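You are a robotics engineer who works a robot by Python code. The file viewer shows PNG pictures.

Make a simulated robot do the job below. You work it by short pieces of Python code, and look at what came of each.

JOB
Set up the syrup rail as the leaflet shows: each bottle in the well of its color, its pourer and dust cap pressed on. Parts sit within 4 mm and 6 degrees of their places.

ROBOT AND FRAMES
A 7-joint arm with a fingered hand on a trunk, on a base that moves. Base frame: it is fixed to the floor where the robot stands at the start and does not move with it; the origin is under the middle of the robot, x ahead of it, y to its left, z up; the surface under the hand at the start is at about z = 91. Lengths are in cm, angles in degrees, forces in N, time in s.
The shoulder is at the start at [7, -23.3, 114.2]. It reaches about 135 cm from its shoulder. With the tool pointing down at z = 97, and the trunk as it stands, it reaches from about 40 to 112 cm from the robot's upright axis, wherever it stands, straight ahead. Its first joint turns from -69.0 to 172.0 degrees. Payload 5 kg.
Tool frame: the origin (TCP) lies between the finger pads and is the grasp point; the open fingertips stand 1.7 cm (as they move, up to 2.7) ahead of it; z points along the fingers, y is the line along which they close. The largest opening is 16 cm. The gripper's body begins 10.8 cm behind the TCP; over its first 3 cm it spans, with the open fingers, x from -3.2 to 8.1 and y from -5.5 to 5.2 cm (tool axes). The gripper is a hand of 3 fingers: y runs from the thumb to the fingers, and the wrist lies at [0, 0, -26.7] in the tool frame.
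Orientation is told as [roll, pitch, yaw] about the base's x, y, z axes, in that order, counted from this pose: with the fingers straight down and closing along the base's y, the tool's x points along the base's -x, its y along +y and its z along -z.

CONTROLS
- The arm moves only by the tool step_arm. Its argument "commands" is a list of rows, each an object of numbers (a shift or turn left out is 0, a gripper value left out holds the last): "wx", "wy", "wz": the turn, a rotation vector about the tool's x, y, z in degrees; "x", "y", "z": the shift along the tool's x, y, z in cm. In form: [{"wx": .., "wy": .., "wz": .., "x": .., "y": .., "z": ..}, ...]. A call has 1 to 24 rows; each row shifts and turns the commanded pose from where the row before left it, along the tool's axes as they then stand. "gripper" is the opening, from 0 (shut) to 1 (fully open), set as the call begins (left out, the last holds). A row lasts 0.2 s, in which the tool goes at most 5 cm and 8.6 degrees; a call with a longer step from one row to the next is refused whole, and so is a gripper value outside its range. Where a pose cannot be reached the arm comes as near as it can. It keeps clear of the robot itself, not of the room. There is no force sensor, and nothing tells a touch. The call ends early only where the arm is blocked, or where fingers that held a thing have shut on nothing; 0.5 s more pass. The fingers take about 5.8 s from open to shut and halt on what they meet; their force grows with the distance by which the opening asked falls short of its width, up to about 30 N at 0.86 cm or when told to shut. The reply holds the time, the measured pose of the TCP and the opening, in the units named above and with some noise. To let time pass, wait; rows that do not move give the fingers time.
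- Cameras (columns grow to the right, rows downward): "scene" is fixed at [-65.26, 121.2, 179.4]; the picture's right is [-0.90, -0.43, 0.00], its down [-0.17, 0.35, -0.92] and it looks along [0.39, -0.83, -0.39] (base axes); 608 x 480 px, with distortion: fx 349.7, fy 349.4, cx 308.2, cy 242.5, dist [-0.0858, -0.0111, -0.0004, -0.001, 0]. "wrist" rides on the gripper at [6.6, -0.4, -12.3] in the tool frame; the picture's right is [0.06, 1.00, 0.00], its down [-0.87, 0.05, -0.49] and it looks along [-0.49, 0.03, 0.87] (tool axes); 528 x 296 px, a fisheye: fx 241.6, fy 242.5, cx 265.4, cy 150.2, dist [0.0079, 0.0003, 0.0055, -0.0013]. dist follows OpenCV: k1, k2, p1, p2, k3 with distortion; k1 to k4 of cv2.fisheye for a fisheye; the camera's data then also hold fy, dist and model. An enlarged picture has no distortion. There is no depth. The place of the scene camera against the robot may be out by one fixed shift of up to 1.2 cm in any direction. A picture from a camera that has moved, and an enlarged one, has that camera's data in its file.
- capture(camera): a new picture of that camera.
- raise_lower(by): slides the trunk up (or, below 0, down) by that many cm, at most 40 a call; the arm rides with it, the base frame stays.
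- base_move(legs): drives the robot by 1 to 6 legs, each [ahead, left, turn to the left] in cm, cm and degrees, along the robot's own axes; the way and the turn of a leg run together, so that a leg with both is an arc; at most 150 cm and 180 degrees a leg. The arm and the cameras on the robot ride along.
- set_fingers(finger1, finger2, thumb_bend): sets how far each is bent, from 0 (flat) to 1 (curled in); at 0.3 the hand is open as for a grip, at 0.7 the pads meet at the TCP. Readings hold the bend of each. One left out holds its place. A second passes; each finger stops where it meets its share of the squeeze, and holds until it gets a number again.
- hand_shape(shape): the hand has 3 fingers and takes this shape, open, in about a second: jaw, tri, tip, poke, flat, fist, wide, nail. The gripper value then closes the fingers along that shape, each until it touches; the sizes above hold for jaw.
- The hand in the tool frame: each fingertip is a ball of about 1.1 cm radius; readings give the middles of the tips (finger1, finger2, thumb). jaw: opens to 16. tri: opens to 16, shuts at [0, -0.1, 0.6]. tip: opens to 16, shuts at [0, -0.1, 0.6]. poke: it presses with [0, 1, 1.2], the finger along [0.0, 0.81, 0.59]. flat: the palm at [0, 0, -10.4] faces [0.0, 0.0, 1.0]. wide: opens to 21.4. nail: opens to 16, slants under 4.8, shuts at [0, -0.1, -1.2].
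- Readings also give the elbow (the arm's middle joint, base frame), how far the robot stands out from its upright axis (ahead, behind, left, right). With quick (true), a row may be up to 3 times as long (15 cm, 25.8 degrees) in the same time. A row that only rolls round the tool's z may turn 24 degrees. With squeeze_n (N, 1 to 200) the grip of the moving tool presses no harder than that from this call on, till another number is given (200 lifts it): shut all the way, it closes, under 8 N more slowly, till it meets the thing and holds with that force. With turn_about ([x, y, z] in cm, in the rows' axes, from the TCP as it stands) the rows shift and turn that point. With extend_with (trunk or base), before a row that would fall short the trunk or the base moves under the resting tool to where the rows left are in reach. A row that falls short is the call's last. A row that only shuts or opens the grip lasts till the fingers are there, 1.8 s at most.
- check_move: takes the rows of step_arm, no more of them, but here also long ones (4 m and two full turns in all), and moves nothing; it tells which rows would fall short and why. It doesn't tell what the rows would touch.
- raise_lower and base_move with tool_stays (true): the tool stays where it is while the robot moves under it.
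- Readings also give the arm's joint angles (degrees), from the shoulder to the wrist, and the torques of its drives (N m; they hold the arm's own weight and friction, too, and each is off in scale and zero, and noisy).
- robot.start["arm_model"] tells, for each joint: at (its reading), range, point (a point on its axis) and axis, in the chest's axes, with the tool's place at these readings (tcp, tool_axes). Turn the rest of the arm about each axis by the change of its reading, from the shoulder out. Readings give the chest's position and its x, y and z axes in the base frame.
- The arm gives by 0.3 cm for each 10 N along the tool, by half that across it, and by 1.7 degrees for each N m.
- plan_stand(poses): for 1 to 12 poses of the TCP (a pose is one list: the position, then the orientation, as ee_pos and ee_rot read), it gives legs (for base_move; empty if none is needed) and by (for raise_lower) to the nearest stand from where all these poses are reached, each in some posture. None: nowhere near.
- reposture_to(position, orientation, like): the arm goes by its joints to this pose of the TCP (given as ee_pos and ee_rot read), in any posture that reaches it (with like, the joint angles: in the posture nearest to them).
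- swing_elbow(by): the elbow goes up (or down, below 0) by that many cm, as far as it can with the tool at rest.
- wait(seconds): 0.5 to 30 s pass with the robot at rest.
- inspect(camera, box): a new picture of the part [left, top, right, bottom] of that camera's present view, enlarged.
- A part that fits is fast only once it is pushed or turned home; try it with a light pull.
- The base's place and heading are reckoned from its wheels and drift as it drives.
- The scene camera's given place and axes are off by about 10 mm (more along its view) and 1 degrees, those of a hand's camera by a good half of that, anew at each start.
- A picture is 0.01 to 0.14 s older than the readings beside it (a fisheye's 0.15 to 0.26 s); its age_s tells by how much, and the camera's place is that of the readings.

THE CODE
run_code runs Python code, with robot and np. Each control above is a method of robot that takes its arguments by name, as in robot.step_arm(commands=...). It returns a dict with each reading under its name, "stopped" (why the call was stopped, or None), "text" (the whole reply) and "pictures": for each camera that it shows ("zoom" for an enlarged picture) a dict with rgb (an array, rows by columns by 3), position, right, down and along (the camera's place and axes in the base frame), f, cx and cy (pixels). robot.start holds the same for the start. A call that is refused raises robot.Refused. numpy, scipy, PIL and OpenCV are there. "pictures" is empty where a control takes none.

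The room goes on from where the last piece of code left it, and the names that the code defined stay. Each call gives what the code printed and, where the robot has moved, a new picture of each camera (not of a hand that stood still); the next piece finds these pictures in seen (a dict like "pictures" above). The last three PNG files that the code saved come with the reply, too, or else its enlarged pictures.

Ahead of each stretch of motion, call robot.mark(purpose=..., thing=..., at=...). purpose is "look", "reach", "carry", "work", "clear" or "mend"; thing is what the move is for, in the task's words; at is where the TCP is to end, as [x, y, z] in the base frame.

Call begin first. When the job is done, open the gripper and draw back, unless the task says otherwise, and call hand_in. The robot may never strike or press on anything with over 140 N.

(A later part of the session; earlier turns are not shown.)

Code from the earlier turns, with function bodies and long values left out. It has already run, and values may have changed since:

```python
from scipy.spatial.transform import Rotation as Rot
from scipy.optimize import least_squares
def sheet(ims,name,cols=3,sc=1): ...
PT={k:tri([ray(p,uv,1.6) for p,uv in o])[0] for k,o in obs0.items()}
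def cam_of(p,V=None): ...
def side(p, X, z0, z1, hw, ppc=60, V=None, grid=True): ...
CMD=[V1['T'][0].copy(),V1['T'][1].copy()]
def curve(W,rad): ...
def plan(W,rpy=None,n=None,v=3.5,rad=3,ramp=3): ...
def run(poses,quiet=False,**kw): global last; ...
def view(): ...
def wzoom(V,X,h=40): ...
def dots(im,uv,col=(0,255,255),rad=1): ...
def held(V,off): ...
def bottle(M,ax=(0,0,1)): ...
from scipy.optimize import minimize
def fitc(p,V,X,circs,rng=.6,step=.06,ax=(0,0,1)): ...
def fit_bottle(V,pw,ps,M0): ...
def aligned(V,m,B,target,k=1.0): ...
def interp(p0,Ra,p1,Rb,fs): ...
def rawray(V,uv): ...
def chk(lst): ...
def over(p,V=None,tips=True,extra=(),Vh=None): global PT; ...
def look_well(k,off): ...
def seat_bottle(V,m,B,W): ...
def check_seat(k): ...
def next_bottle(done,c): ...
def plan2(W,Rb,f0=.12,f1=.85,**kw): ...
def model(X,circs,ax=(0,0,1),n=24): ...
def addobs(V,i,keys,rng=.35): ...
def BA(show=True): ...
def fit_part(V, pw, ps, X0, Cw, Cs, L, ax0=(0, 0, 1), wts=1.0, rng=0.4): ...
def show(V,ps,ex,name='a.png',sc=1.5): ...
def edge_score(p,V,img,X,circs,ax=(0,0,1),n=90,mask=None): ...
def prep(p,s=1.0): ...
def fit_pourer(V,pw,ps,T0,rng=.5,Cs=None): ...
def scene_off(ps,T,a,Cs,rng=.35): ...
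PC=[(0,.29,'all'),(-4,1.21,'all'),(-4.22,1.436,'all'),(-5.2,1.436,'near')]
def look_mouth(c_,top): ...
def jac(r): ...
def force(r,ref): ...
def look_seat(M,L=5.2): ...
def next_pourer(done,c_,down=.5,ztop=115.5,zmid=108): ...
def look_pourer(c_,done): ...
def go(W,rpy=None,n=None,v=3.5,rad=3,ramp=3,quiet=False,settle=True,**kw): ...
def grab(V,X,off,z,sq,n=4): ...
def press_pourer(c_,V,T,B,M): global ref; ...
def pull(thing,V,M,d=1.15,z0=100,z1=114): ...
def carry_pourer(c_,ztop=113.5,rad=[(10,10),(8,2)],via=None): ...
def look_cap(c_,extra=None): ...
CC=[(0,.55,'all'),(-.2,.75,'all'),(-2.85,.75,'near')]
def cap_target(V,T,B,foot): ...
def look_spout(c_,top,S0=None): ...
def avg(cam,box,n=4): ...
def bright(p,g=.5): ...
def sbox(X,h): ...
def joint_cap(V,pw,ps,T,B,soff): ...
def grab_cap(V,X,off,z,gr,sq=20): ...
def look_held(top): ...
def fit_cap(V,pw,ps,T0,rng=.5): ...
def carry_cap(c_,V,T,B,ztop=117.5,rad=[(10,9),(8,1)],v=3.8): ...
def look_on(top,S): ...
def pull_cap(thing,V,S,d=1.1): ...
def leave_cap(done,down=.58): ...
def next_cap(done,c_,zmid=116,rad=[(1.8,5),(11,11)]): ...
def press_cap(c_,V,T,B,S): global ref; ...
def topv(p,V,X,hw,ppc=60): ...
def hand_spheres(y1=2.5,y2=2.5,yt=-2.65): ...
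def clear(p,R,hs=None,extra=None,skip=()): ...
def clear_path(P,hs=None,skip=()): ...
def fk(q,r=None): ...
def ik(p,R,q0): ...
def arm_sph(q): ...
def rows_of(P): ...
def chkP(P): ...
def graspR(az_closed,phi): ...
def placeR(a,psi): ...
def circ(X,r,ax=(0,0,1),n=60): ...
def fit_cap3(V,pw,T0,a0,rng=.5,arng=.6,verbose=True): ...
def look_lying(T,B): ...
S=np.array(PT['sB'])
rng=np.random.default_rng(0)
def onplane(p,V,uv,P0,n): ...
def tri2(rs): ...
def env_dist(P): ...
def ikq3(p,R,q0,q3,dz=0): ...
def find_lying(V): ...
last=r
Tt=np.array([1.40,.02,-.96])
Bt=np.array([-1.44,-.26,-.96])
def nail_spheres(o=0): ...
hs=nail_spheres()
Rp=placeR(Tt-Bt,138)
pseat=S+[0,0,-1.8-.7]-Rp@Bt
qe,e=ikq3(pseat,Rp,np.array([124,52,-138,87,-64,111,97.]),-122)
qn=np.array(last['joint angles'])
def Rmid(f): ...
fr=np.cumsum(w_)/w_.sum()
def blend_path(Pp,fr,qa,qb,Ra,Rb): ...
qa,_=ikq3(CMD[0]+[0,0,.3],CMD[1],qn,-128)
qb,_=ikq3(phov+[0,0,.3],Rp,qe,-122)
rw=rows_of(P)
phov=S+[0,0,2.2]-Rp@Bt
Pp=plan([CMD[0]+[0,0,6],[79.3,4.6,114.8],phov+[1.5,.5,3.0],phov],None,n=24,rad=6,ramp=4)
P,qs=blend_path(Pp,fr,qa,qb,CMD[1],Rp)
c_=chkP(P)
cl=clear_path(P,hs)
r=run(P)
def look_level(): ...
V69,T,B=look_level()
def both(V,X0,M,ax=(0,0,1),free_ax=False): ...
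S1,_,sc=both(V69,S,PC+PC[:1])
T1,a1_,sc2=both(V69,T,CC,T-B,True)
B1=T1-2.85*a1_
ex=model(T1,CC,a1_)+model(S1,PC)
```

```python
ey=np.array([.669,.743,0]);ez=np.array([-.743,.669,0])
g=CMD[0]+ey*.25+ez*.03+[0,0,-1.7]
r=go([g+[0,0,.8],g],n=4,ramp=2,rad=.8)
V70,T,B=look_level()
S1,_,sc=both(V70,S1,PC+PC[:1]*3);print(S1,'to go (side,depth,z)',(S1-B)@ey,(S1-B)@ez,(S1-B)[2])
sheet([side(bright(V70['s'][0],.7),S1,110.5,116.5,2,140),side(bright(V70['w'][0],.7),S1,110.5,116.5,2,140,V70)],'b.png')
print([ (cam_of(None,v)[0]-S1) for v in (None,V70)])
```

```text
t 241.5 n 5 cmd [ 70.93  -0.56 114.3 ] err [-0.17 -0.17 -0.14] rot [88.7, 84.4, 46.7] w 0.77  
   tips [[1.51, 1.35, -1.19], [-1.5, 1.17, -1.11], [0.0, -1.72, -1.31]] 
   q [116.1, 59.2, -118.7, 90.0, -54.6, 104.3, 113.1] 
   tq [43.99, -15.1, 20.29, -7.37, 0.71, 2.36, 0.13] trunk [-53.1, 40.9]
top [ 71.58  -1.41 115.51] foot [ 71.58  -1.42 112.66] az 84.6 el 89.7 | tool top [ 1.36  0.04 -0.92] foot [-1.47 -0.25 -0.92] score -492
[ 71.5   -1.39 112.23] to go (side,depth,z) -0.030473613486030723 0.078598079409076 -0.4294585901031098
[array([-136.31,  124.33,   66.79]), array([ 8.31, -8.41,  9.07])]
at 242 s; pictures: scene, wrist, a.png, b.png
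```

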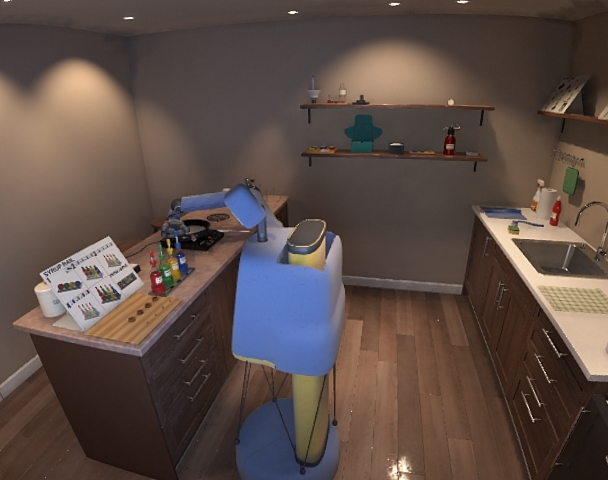

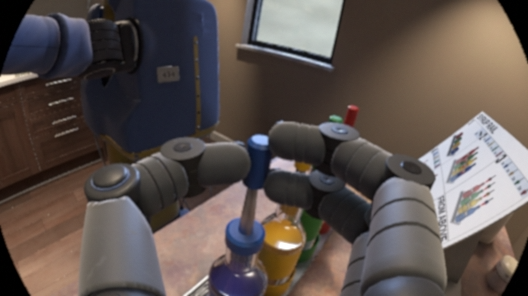

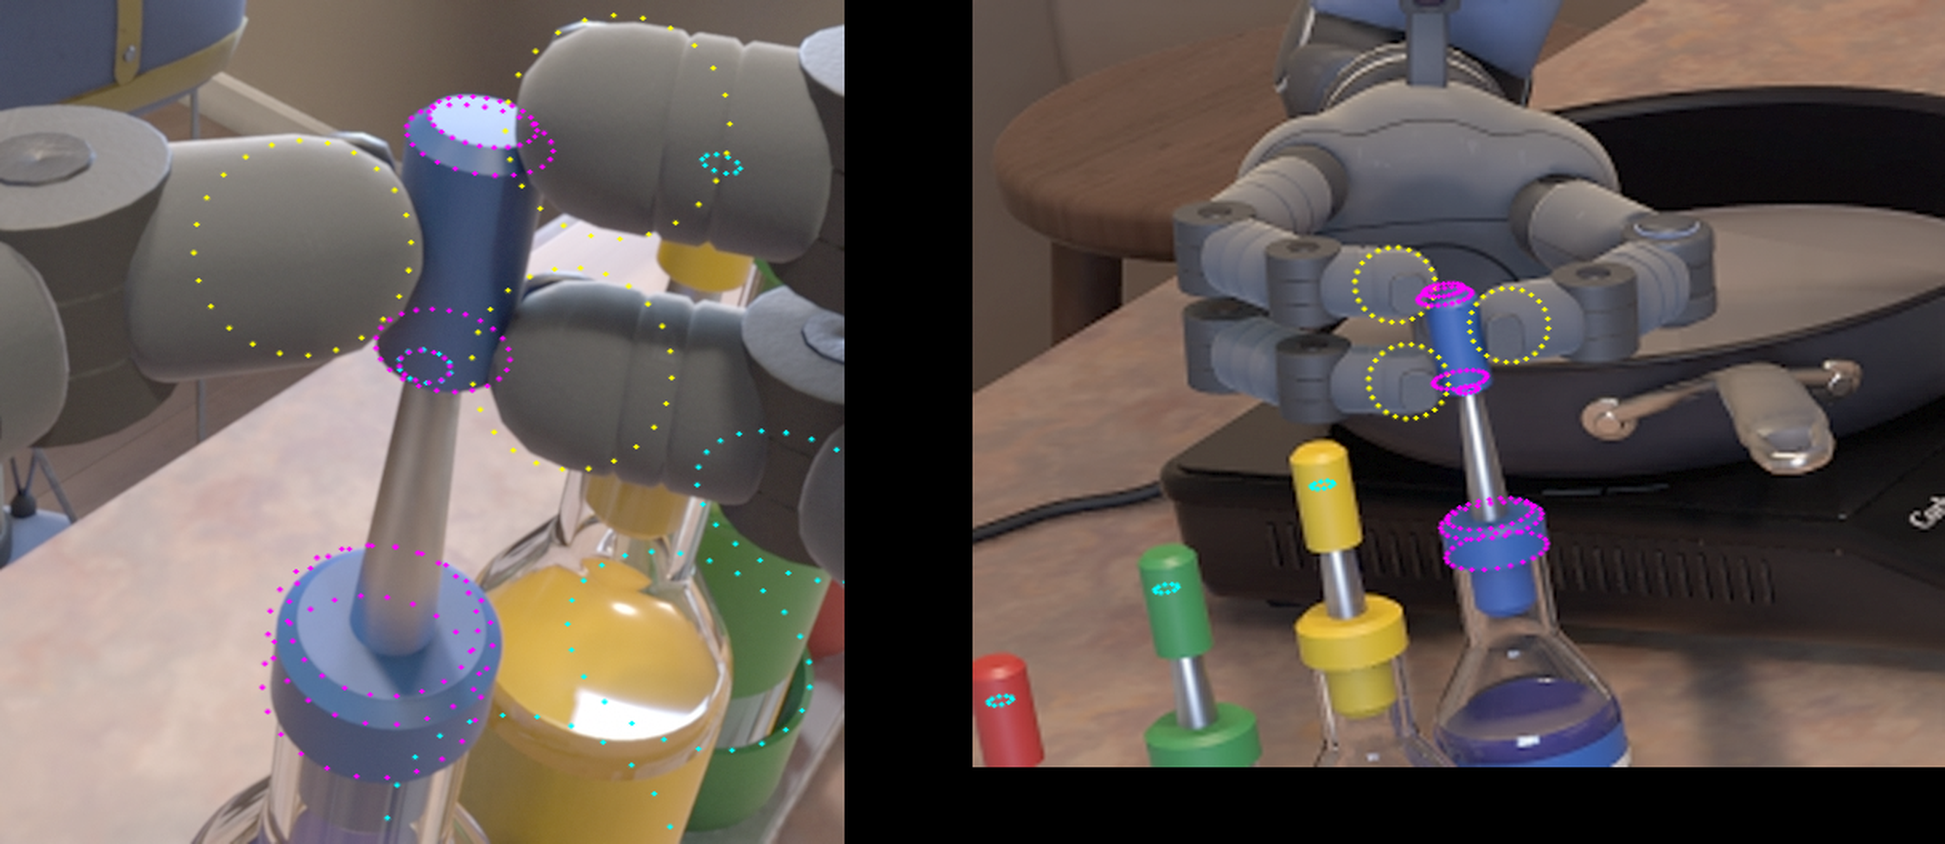

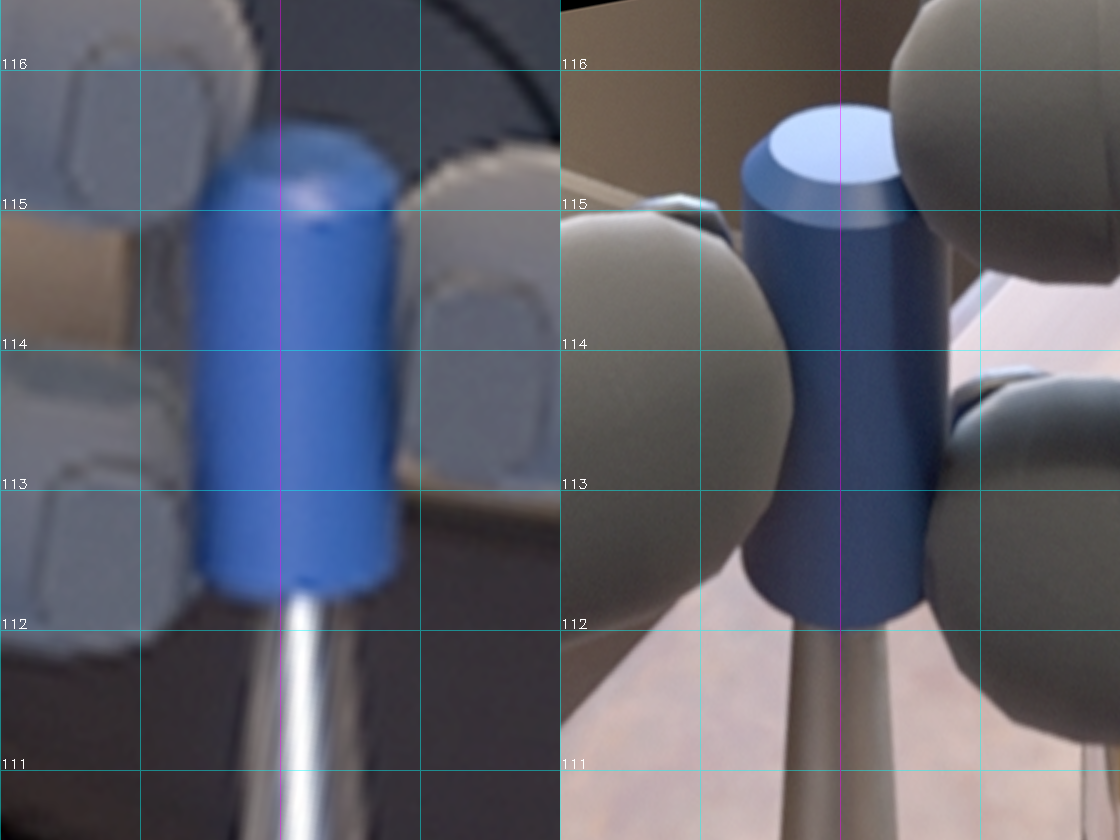

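```python
ref=last
g=CMD[0]-ey*.04-ez*.1
r=run([(g-[0,0,d],CMD[1]) for d in (0.03,.25,.6,.95,1.15,1.2)]);force(r,ref)
V71,T,B=look_level()
sheet([side(bright(V71['s'][0],.7),S,107,116,3,100),side(bright(V71['w'][0],.7),S,107,116,3,100,V71)],'b.png')
```

```text
t 242.8 n 6 cmd [ 70.98  -0.66 113.1 ] err [ 0.02 -0.05  0.01] rot [88.9, 84.4, 46.9] w 0.77  
   tips [[1.51, 1.35, -1.19], [-1.5, 1.17, -1.11], [0.0, -1.72, -1.31]] 
   q [115.6, 59.1, -119.3, 89.9, -53.7, 104.1, 113.0] 
   tq [44.62, -14.71, 18.99, -6.82, 0.64, 2.04, -0.04] trunk [-53.1, 40.9]
   force on the tool [0.97 0.61 1.85]
top [ 71.67  -1.45 114.39] foot [ 71.68  -1.5  111.54] az 101.8 el 89.0 | tool top [ 1.36  0.04 -0.89] foot [-1.48 -0.26 -0.93] score -493
at 243 s; pictures: scene, wrist, a.png, b.png
```

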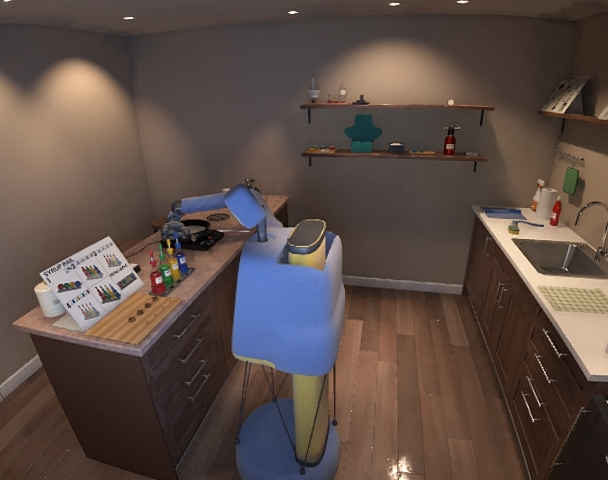

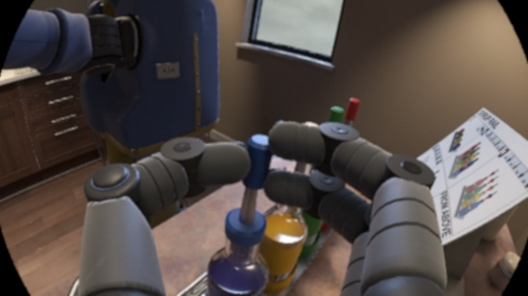

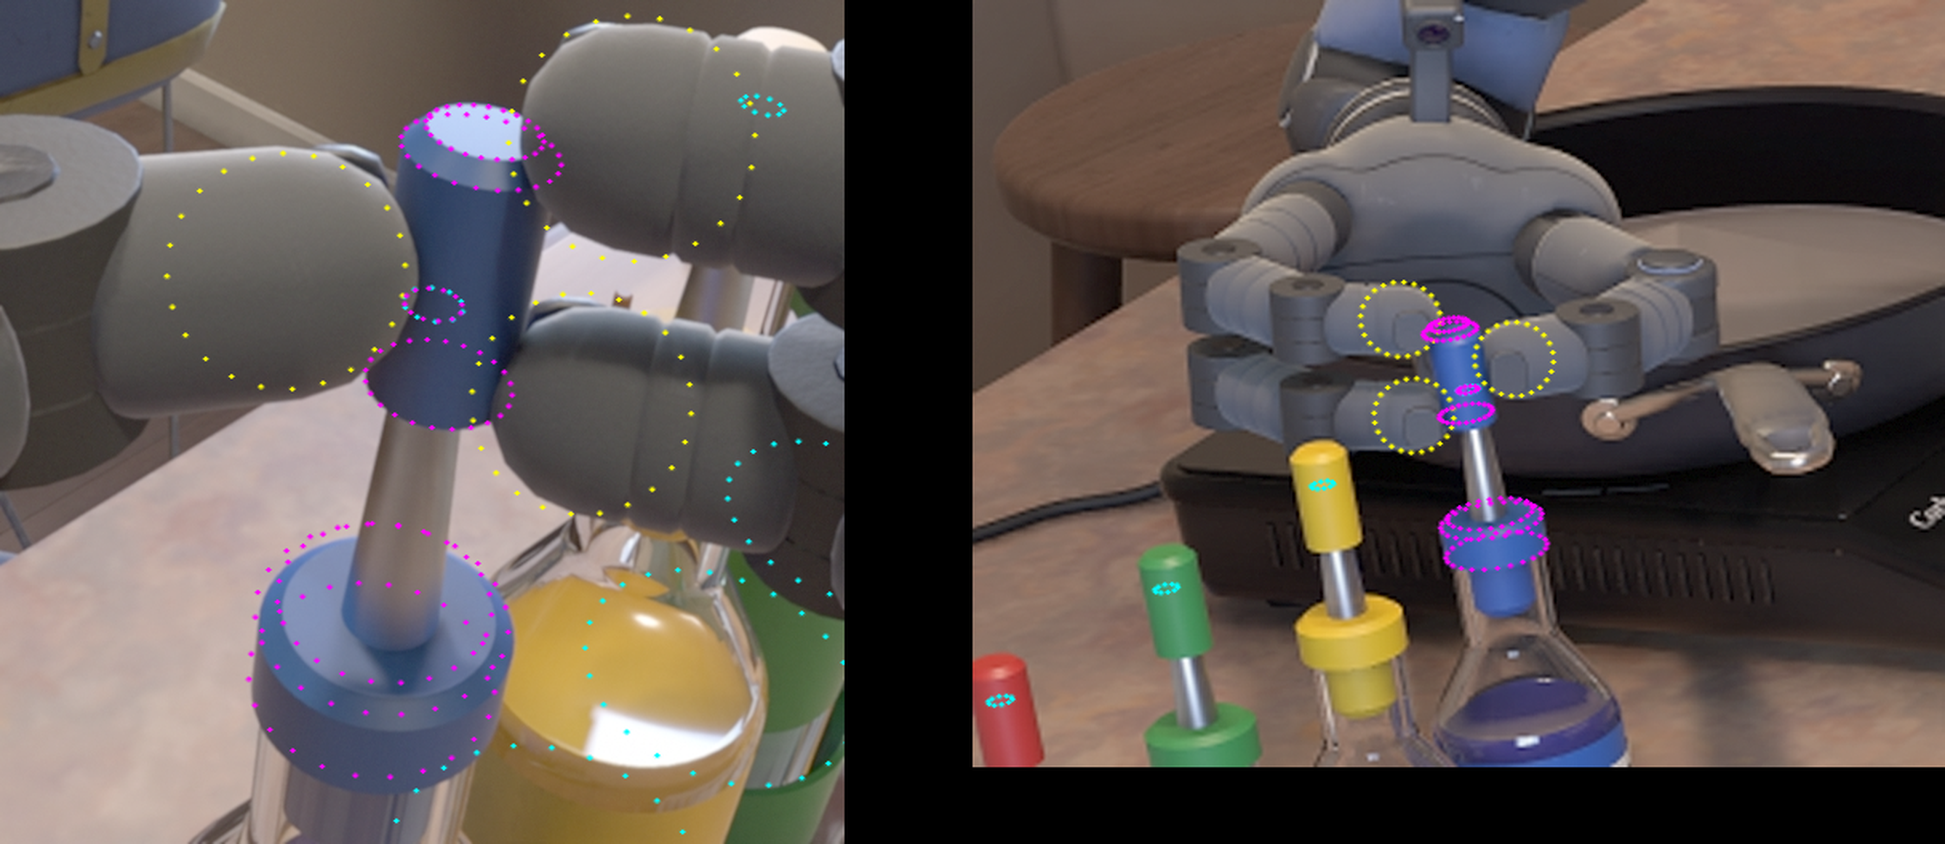

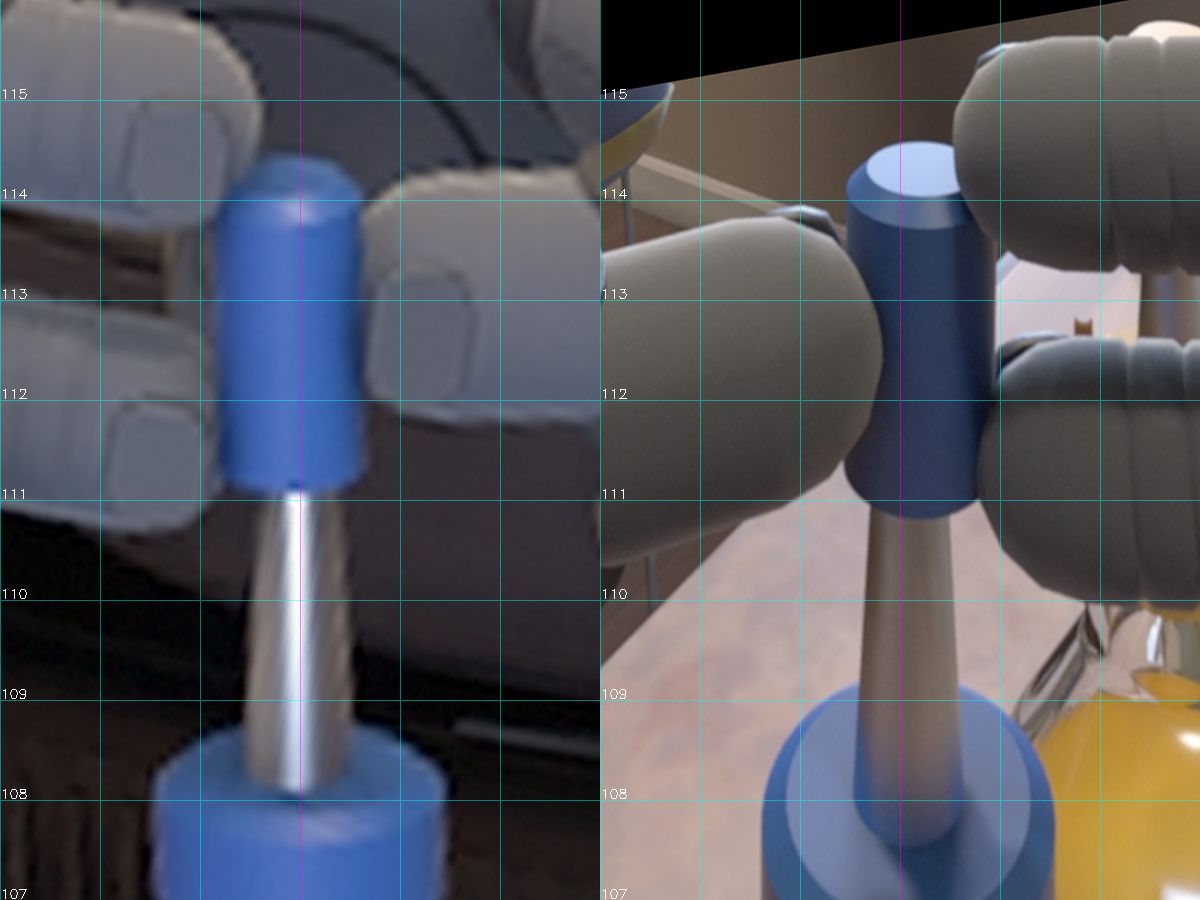

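```python
g=CMD[0]-ey*.09
robot.mark(purpose='work',thing='blue dust cap',at=(g-[0,0,.85]).tolist())
r=run([(g-[0,0,d],CMD[1]) for d in (.1,.3,.55,.8,1.05,1.25,1.4,1.45)],gripper=0,squeeze_n=18);force(r,ref)
V72,T,B=look_level()
sheet([side(bright(V72['s'][0],.7),S,107,116,3,100),side(bright(V72['w'][0],.7),S,107,116,3,100,V72),side(bright(V72['s'][0],.7),PT['sY'],107,116,3,100)],'b.png')
```

```text
t 244.9 n 8 cmd [ 70.92  -0.73 111.65] err [-0.13 -0.11  0.37] rot [86.4, 84.2, 44.4] w 0.66  
   tips [[1.51, 1.35, -1.19], [-1.48, 1.19, -1.09], [0.06, -1.6, -1.31]] 
   q [115.4, 59.0, -120.4, 89.9, -52.2, 103.8, 113.0] 
   tq [34.19, -16.74, 13.45, -5.02, 0.62, -1.79, 0.18] trunk [-53.1, 40.9]
   force on the tool [ 0.91 -4.47 16.32]
top [ 71.49  -1.54 113.53] foot [ 71.51  -1.55 110.68] az 148.0 el 89.5 | tool top [ 1.6   0.05 -0.91] foot [-1.24 -0.24 -0.91] score -425
at 245 s; pictures: scene, wrist, a.png, b.png
```

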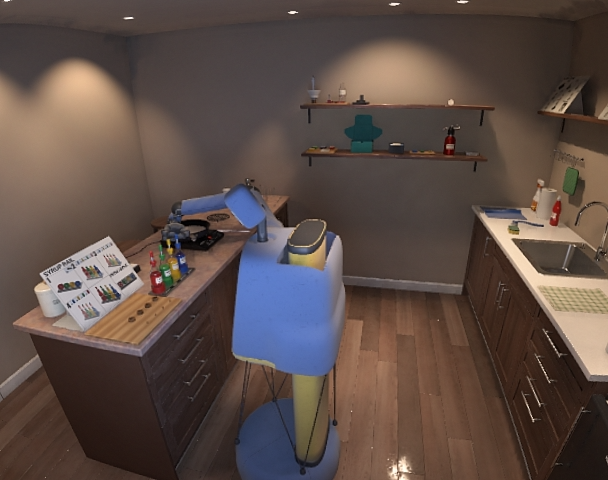

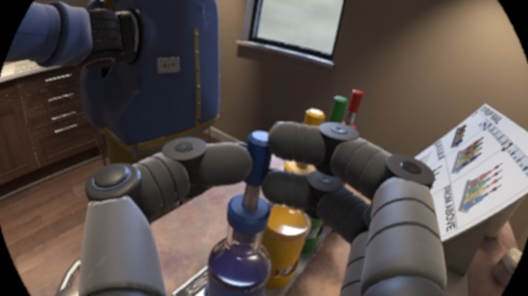

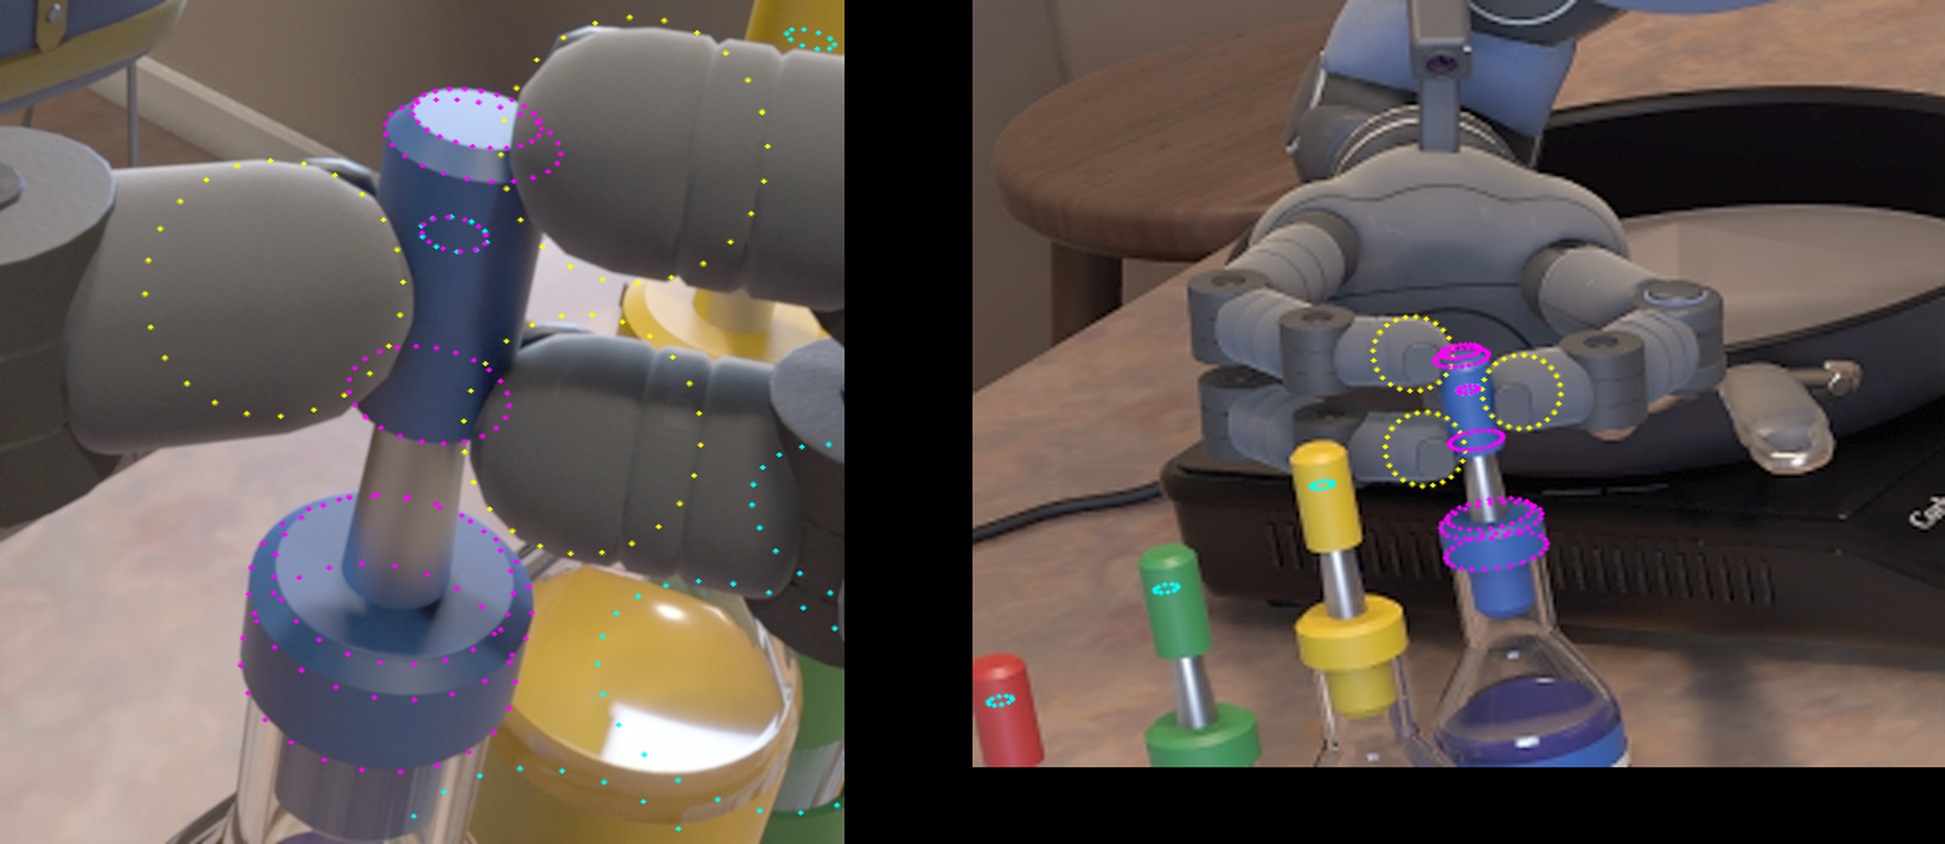

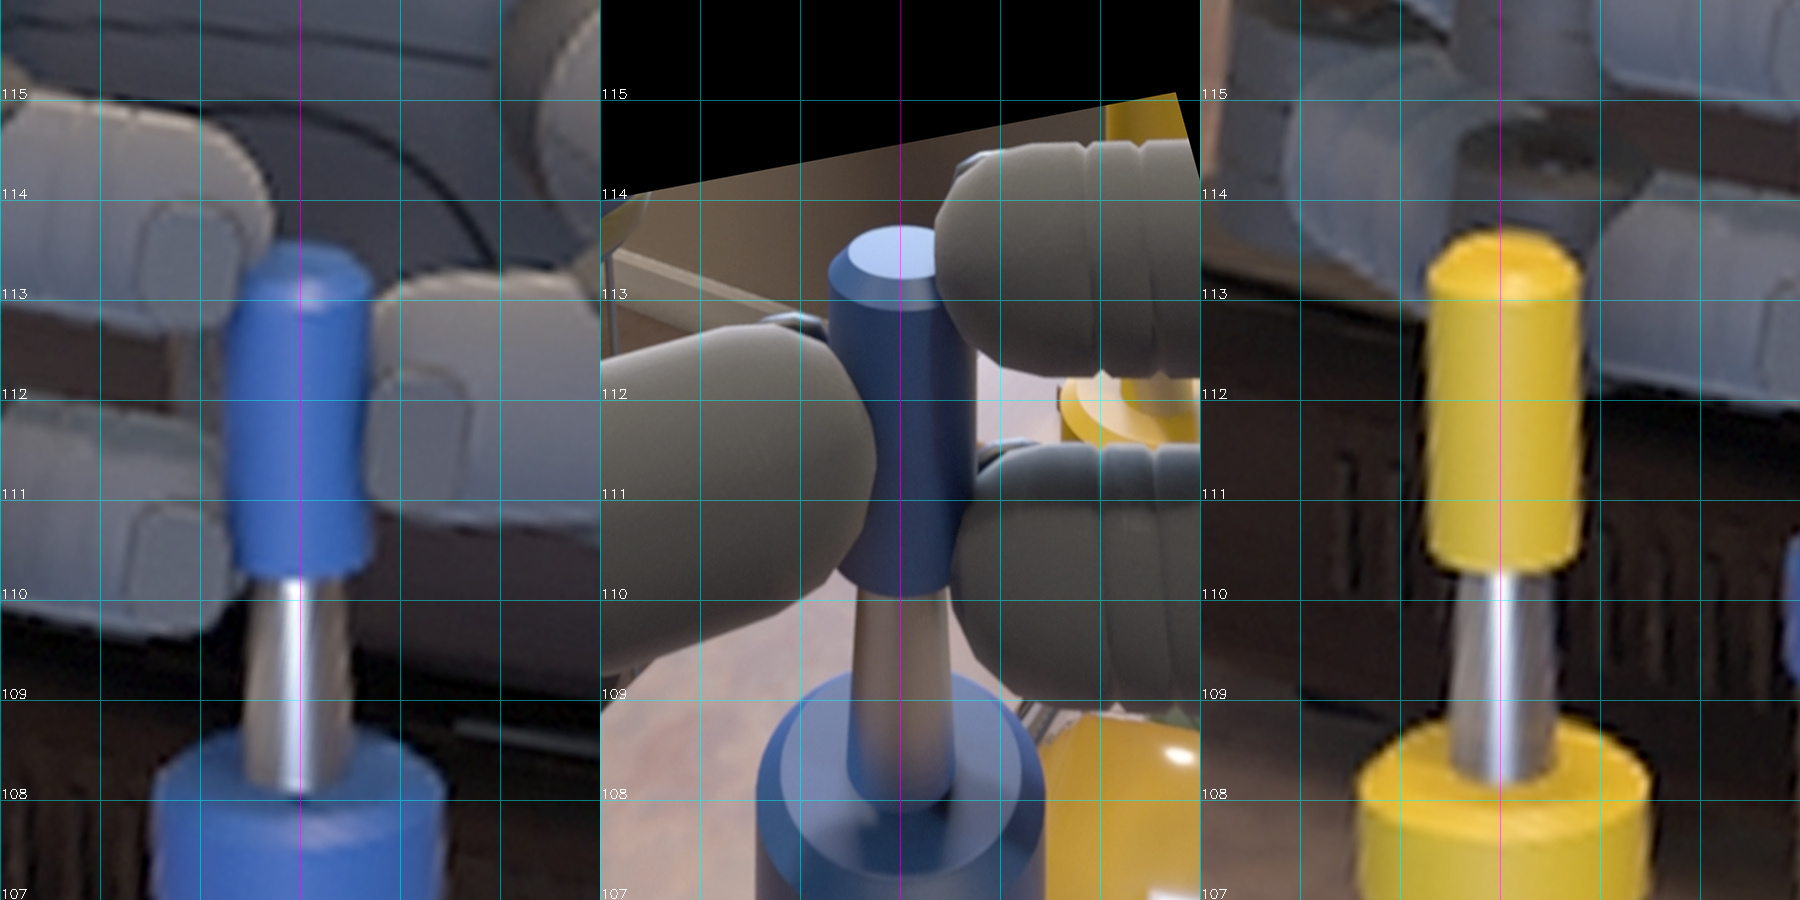

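```python
s0=avg('scene',sbox(S-[0,0,4],16),3)
robot.mark(purpose='work',thing='blue dust cap',at=(CMD[0]+[0,0,.9]).tolist())
r=run(interp(CMD[0],CMD[1],CMD[0]+[0,0,.9],CMD[1],(.35,.75,.97,1)));force(r,ref)
s1=avg('scene',sbox(S-[0,0,4],16),3)
sheet([side(bright(p,.7),S,101,115.5,3,60) for p in (s0,s1)],'b.png')
```

```text
t 246.2 n 4 cmd [ 70.92  -0.73 112.55] err [ 0.02 -0.   -0.3 ] rot [89.2, 84.4, 47.2] w 0.6  
   tips [[1.49, 1.26, -1.16], [-1.48, 1.19, -1.09], [-0.04, -1.63, -1.42]] 
   q [115.2, 59.3, -119.5, 90.2, -53.2, 103.8, 112.9] 
   tq [46.26, -14.3, 21.43, -6.83, 0.68, 3.39, 0.13] trunk [-53.1, 40.9]
   force on the tool [ 2.16  1.65 -3.01]
at 246 s; pictures: scene, wrist, b.png
```

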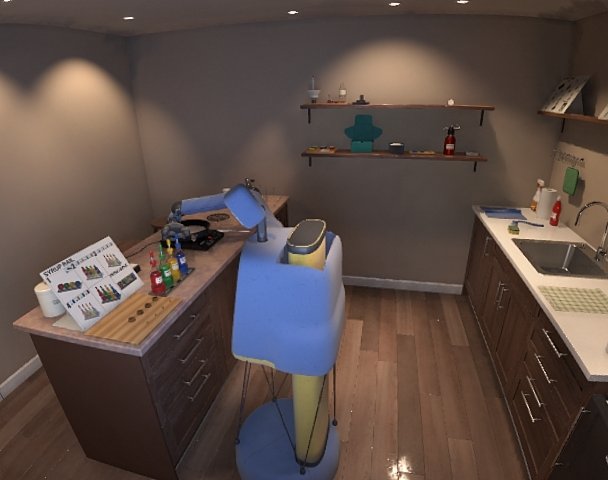

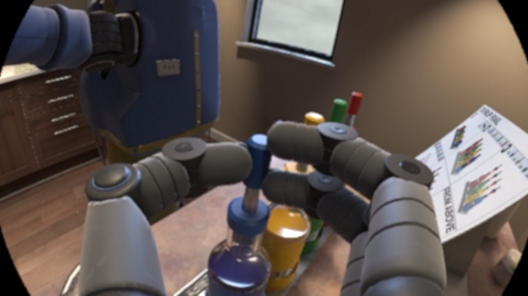

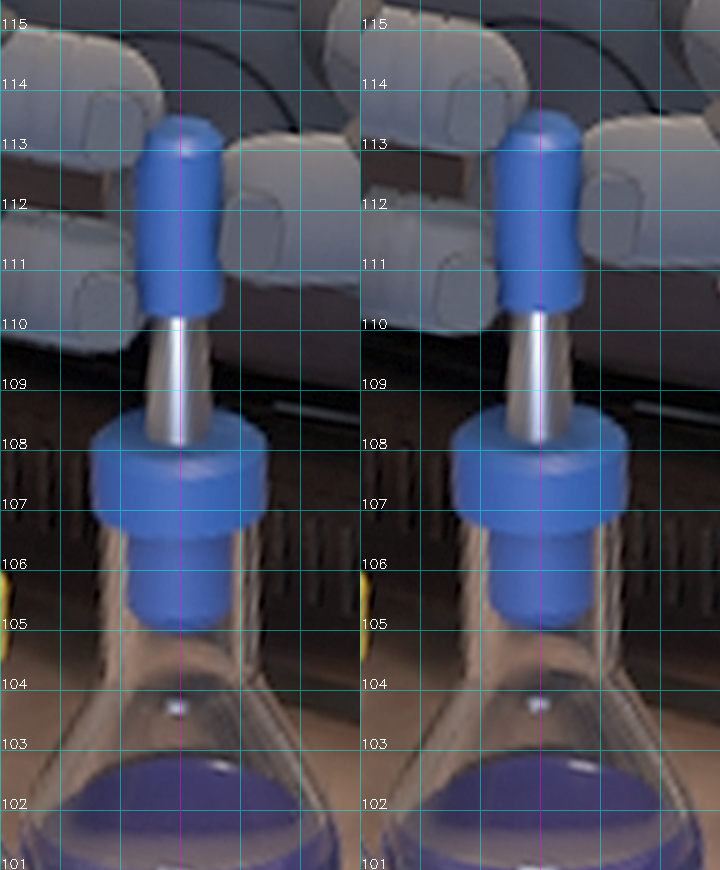

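```python
r=run(interp(CMD[0],CMD[1],CMD[0]+[0,0,.25],CMD[1],(.6,.97,1)));force(r,ref)
s2=avg('scene',sbox(S-[0,0,4],16),3)
sheet([side(bright(p,.7),S,101,115.5,3,60) for p in (s0,s1,s2)],'b.png')
```

```text
t 247.0 n 3 cmd [ 70.92  -0.73 112.8 ] err [ 0.05 -0.06 -0.13] rot [89.4, 84.3, 47.3] w 0.57  
   tips [[1.49, 1.26, -1.16], [-1.48, 1.19, -1.09], [0.01, -1.54, -1.38]] 
   q [115.4, 59.3, -119.4, 90.1, -53.3, 103.9, 113.1] 
   tq [46.15, -13.11, 21.31, -6.84, 0.53, 3.17, 0.21] trunk [-53.1, 40.9]
   force on the tool [ 1.96  2.49 -2.06]
at 247 s; pictures: scene, wrist, b.png
```

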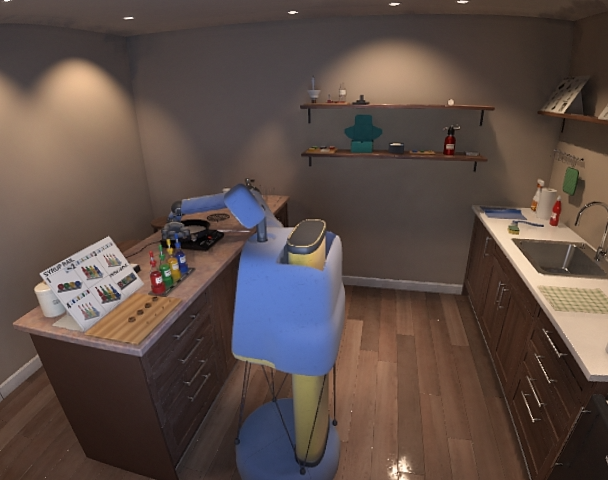

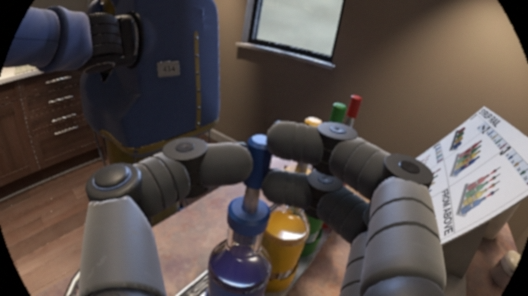

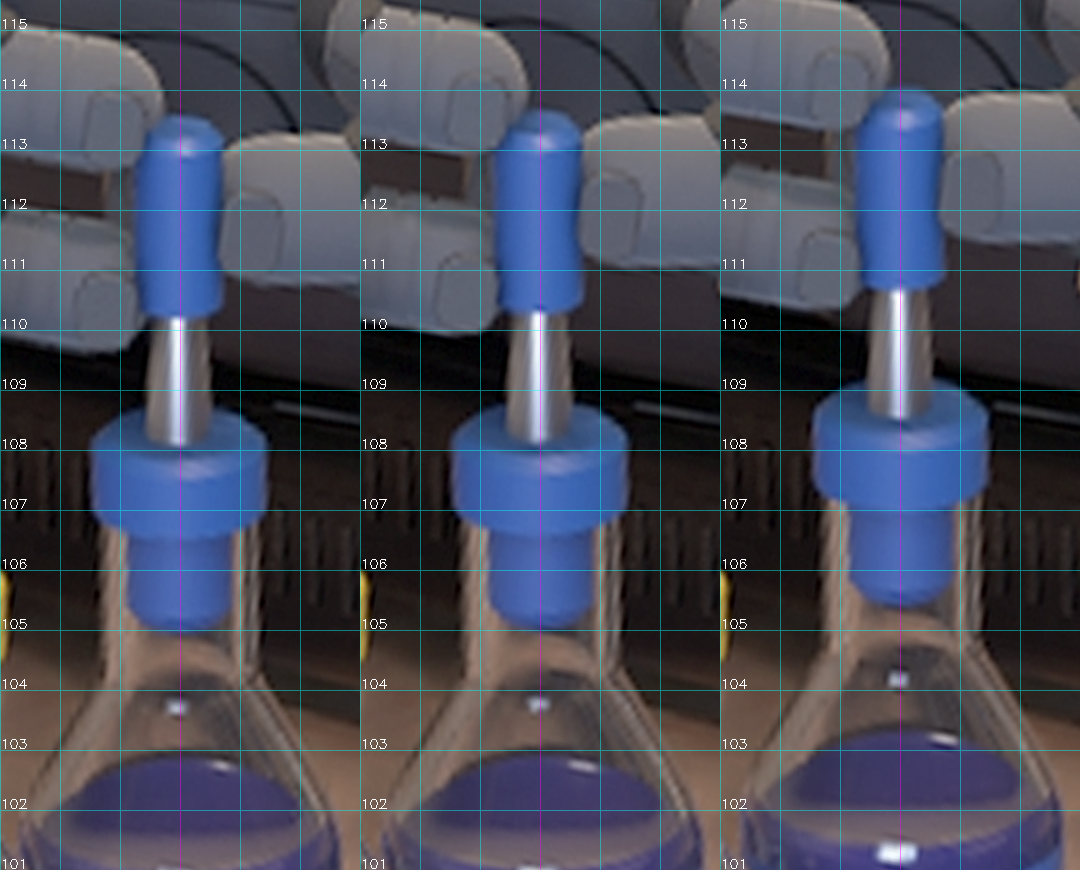

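```python
r=run(interp(CMD[0],CMD[1],CMD[0]-[0,0,.68],CMD[1],(.4,.8,1)));force(r,ref)
pend=CMD[0]+np.array([0,0,15])-ez*7
robot.mark(purpose='clear',thing='blue dust cap',at=pend.tolist())
r=run([(CMD[0],CMD[1])],gripper=0.18)
P=plan([CMD[0]+[0,0,3]-ez*2,pend],None,v=3)
print(chkP(P),clear_path(P,nail_spheres(1.0)))
f_=np.array(r['fingertips']);assert f_[0,1]>2 and f_[1,1]>2 and f_[2,1]<-2.2 and chkP(P).startswith('every')
r=run(P,gripper=0.28)
```

```text
t 249.0 n 3 cmd [ 70.92  -0.73 112.12] err [ 0.01 -0.13  0.12] rot [88.6, 84.2, 46.6] w 0.58  
   tips [[1.49, 1.26, -1.16], [-1.48, 1.19, -1.09], [-0.01, -1.62, -1.29]] 
   q [115.3, 59.2, -119.9, 90.1, -52.6, 103.8, 113.1] 
   tq [42.89, -16.16, 16.5, -6.53, 0.55, 1.28, 0.2] trunk [-53.1, 40.9]
   force on the tool [1.55 0.1  5.48]
t 250.3 n 1 cmd [ 70.92  -0.73 112.12] err [ 0.05 -0.11  0.09] rot [88.9, 84.4, 46.8] w 2.82  
   tips [[1.44, 2.5, -1.14], [-1.49, 2.56, -1.26], [0.05, -2.66, -1.3]] 
   q [115.2, 59.2, -119.9, 90.1, -52.7, 103.8, 113.0] 
   tq [43.32, -14.07, 18.97, -6.46, 0.63, 2.19, 0.19] trunk [-53.1, 40.9]
every row is in reach {'leaflet': (20.3, 'f2mid', 0), 'socket': (21.6, 'f2mid', 0), 'bottleB': (1.0, 'ttip', 0), 'bottleY': (4.9, 'f2mid', 0), 'bottleG': (10.9, 'f2mid', 0), 'bottleR': (17.8, 'f2mid', 0), 'pan': (2.7, 'tmid', 0)}
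t 252.6 n 9 cmd [ 76.12  -5.41 127.12] err [-0.01 -0.17 -0.13] rot [88.0, 84.4, 46.0] w 4.68  
   tips [[1.52, 3.26, -1.04], [-1.53, 3.3, -1.17], [-0.04, -3.39, -1.29]] 
   q [119.2, 59.2, -112.9, 79.4, -39.4, 112.6, 138.1] 
   tq [44.46, -17.6, 19.21, -8.29, 1.16, 1.8, -0.06] trunk [-53.1, 40.9]
at 253 s; pictures: scene, wrist
```

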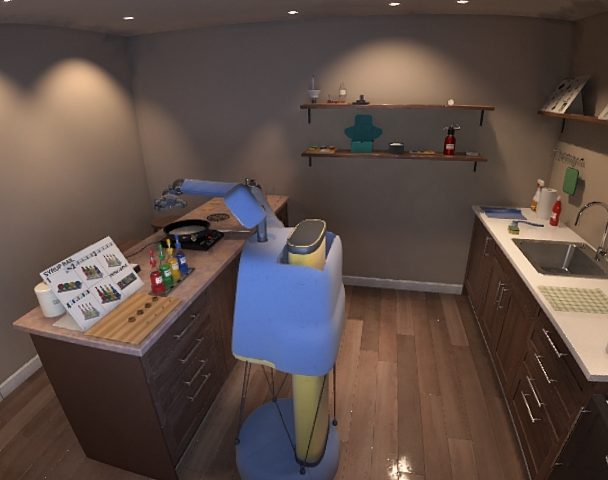

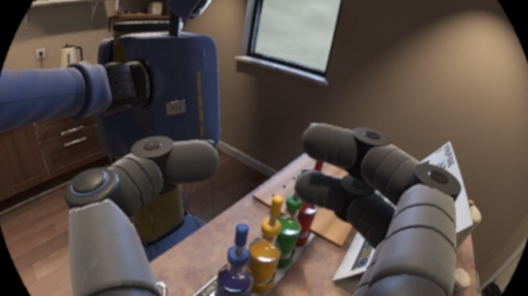

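```python
p1=bright(avg('scene',sbox(np.array([69,9.4,102.5]),30),3),.7)
p2=bright(avg('scene',[36,230,150,340],3),.9)
sheet([p1,p2],'a.png',sc=1.6)
ims=[]
for c_ in 'RGYB':
    X=np.array(PT['s'+c_]);p=bright(avg('scene',sbox(X-[0,0,10],22),3),.7);ims.append(side(p,X,90,115,4,40))
sheet(ims,'b.png',cols=4)
now=robot.capture(camera='scene')['pictures']['scene']['rgb'];st=robot.start['pictures']['scene']['rgb']
sheet([st[170:370,0:300],now[170:370,0:300]],'c.png',sc=3)
```

```text
at 253 s; pictures: a.png, b.png, c.png
```

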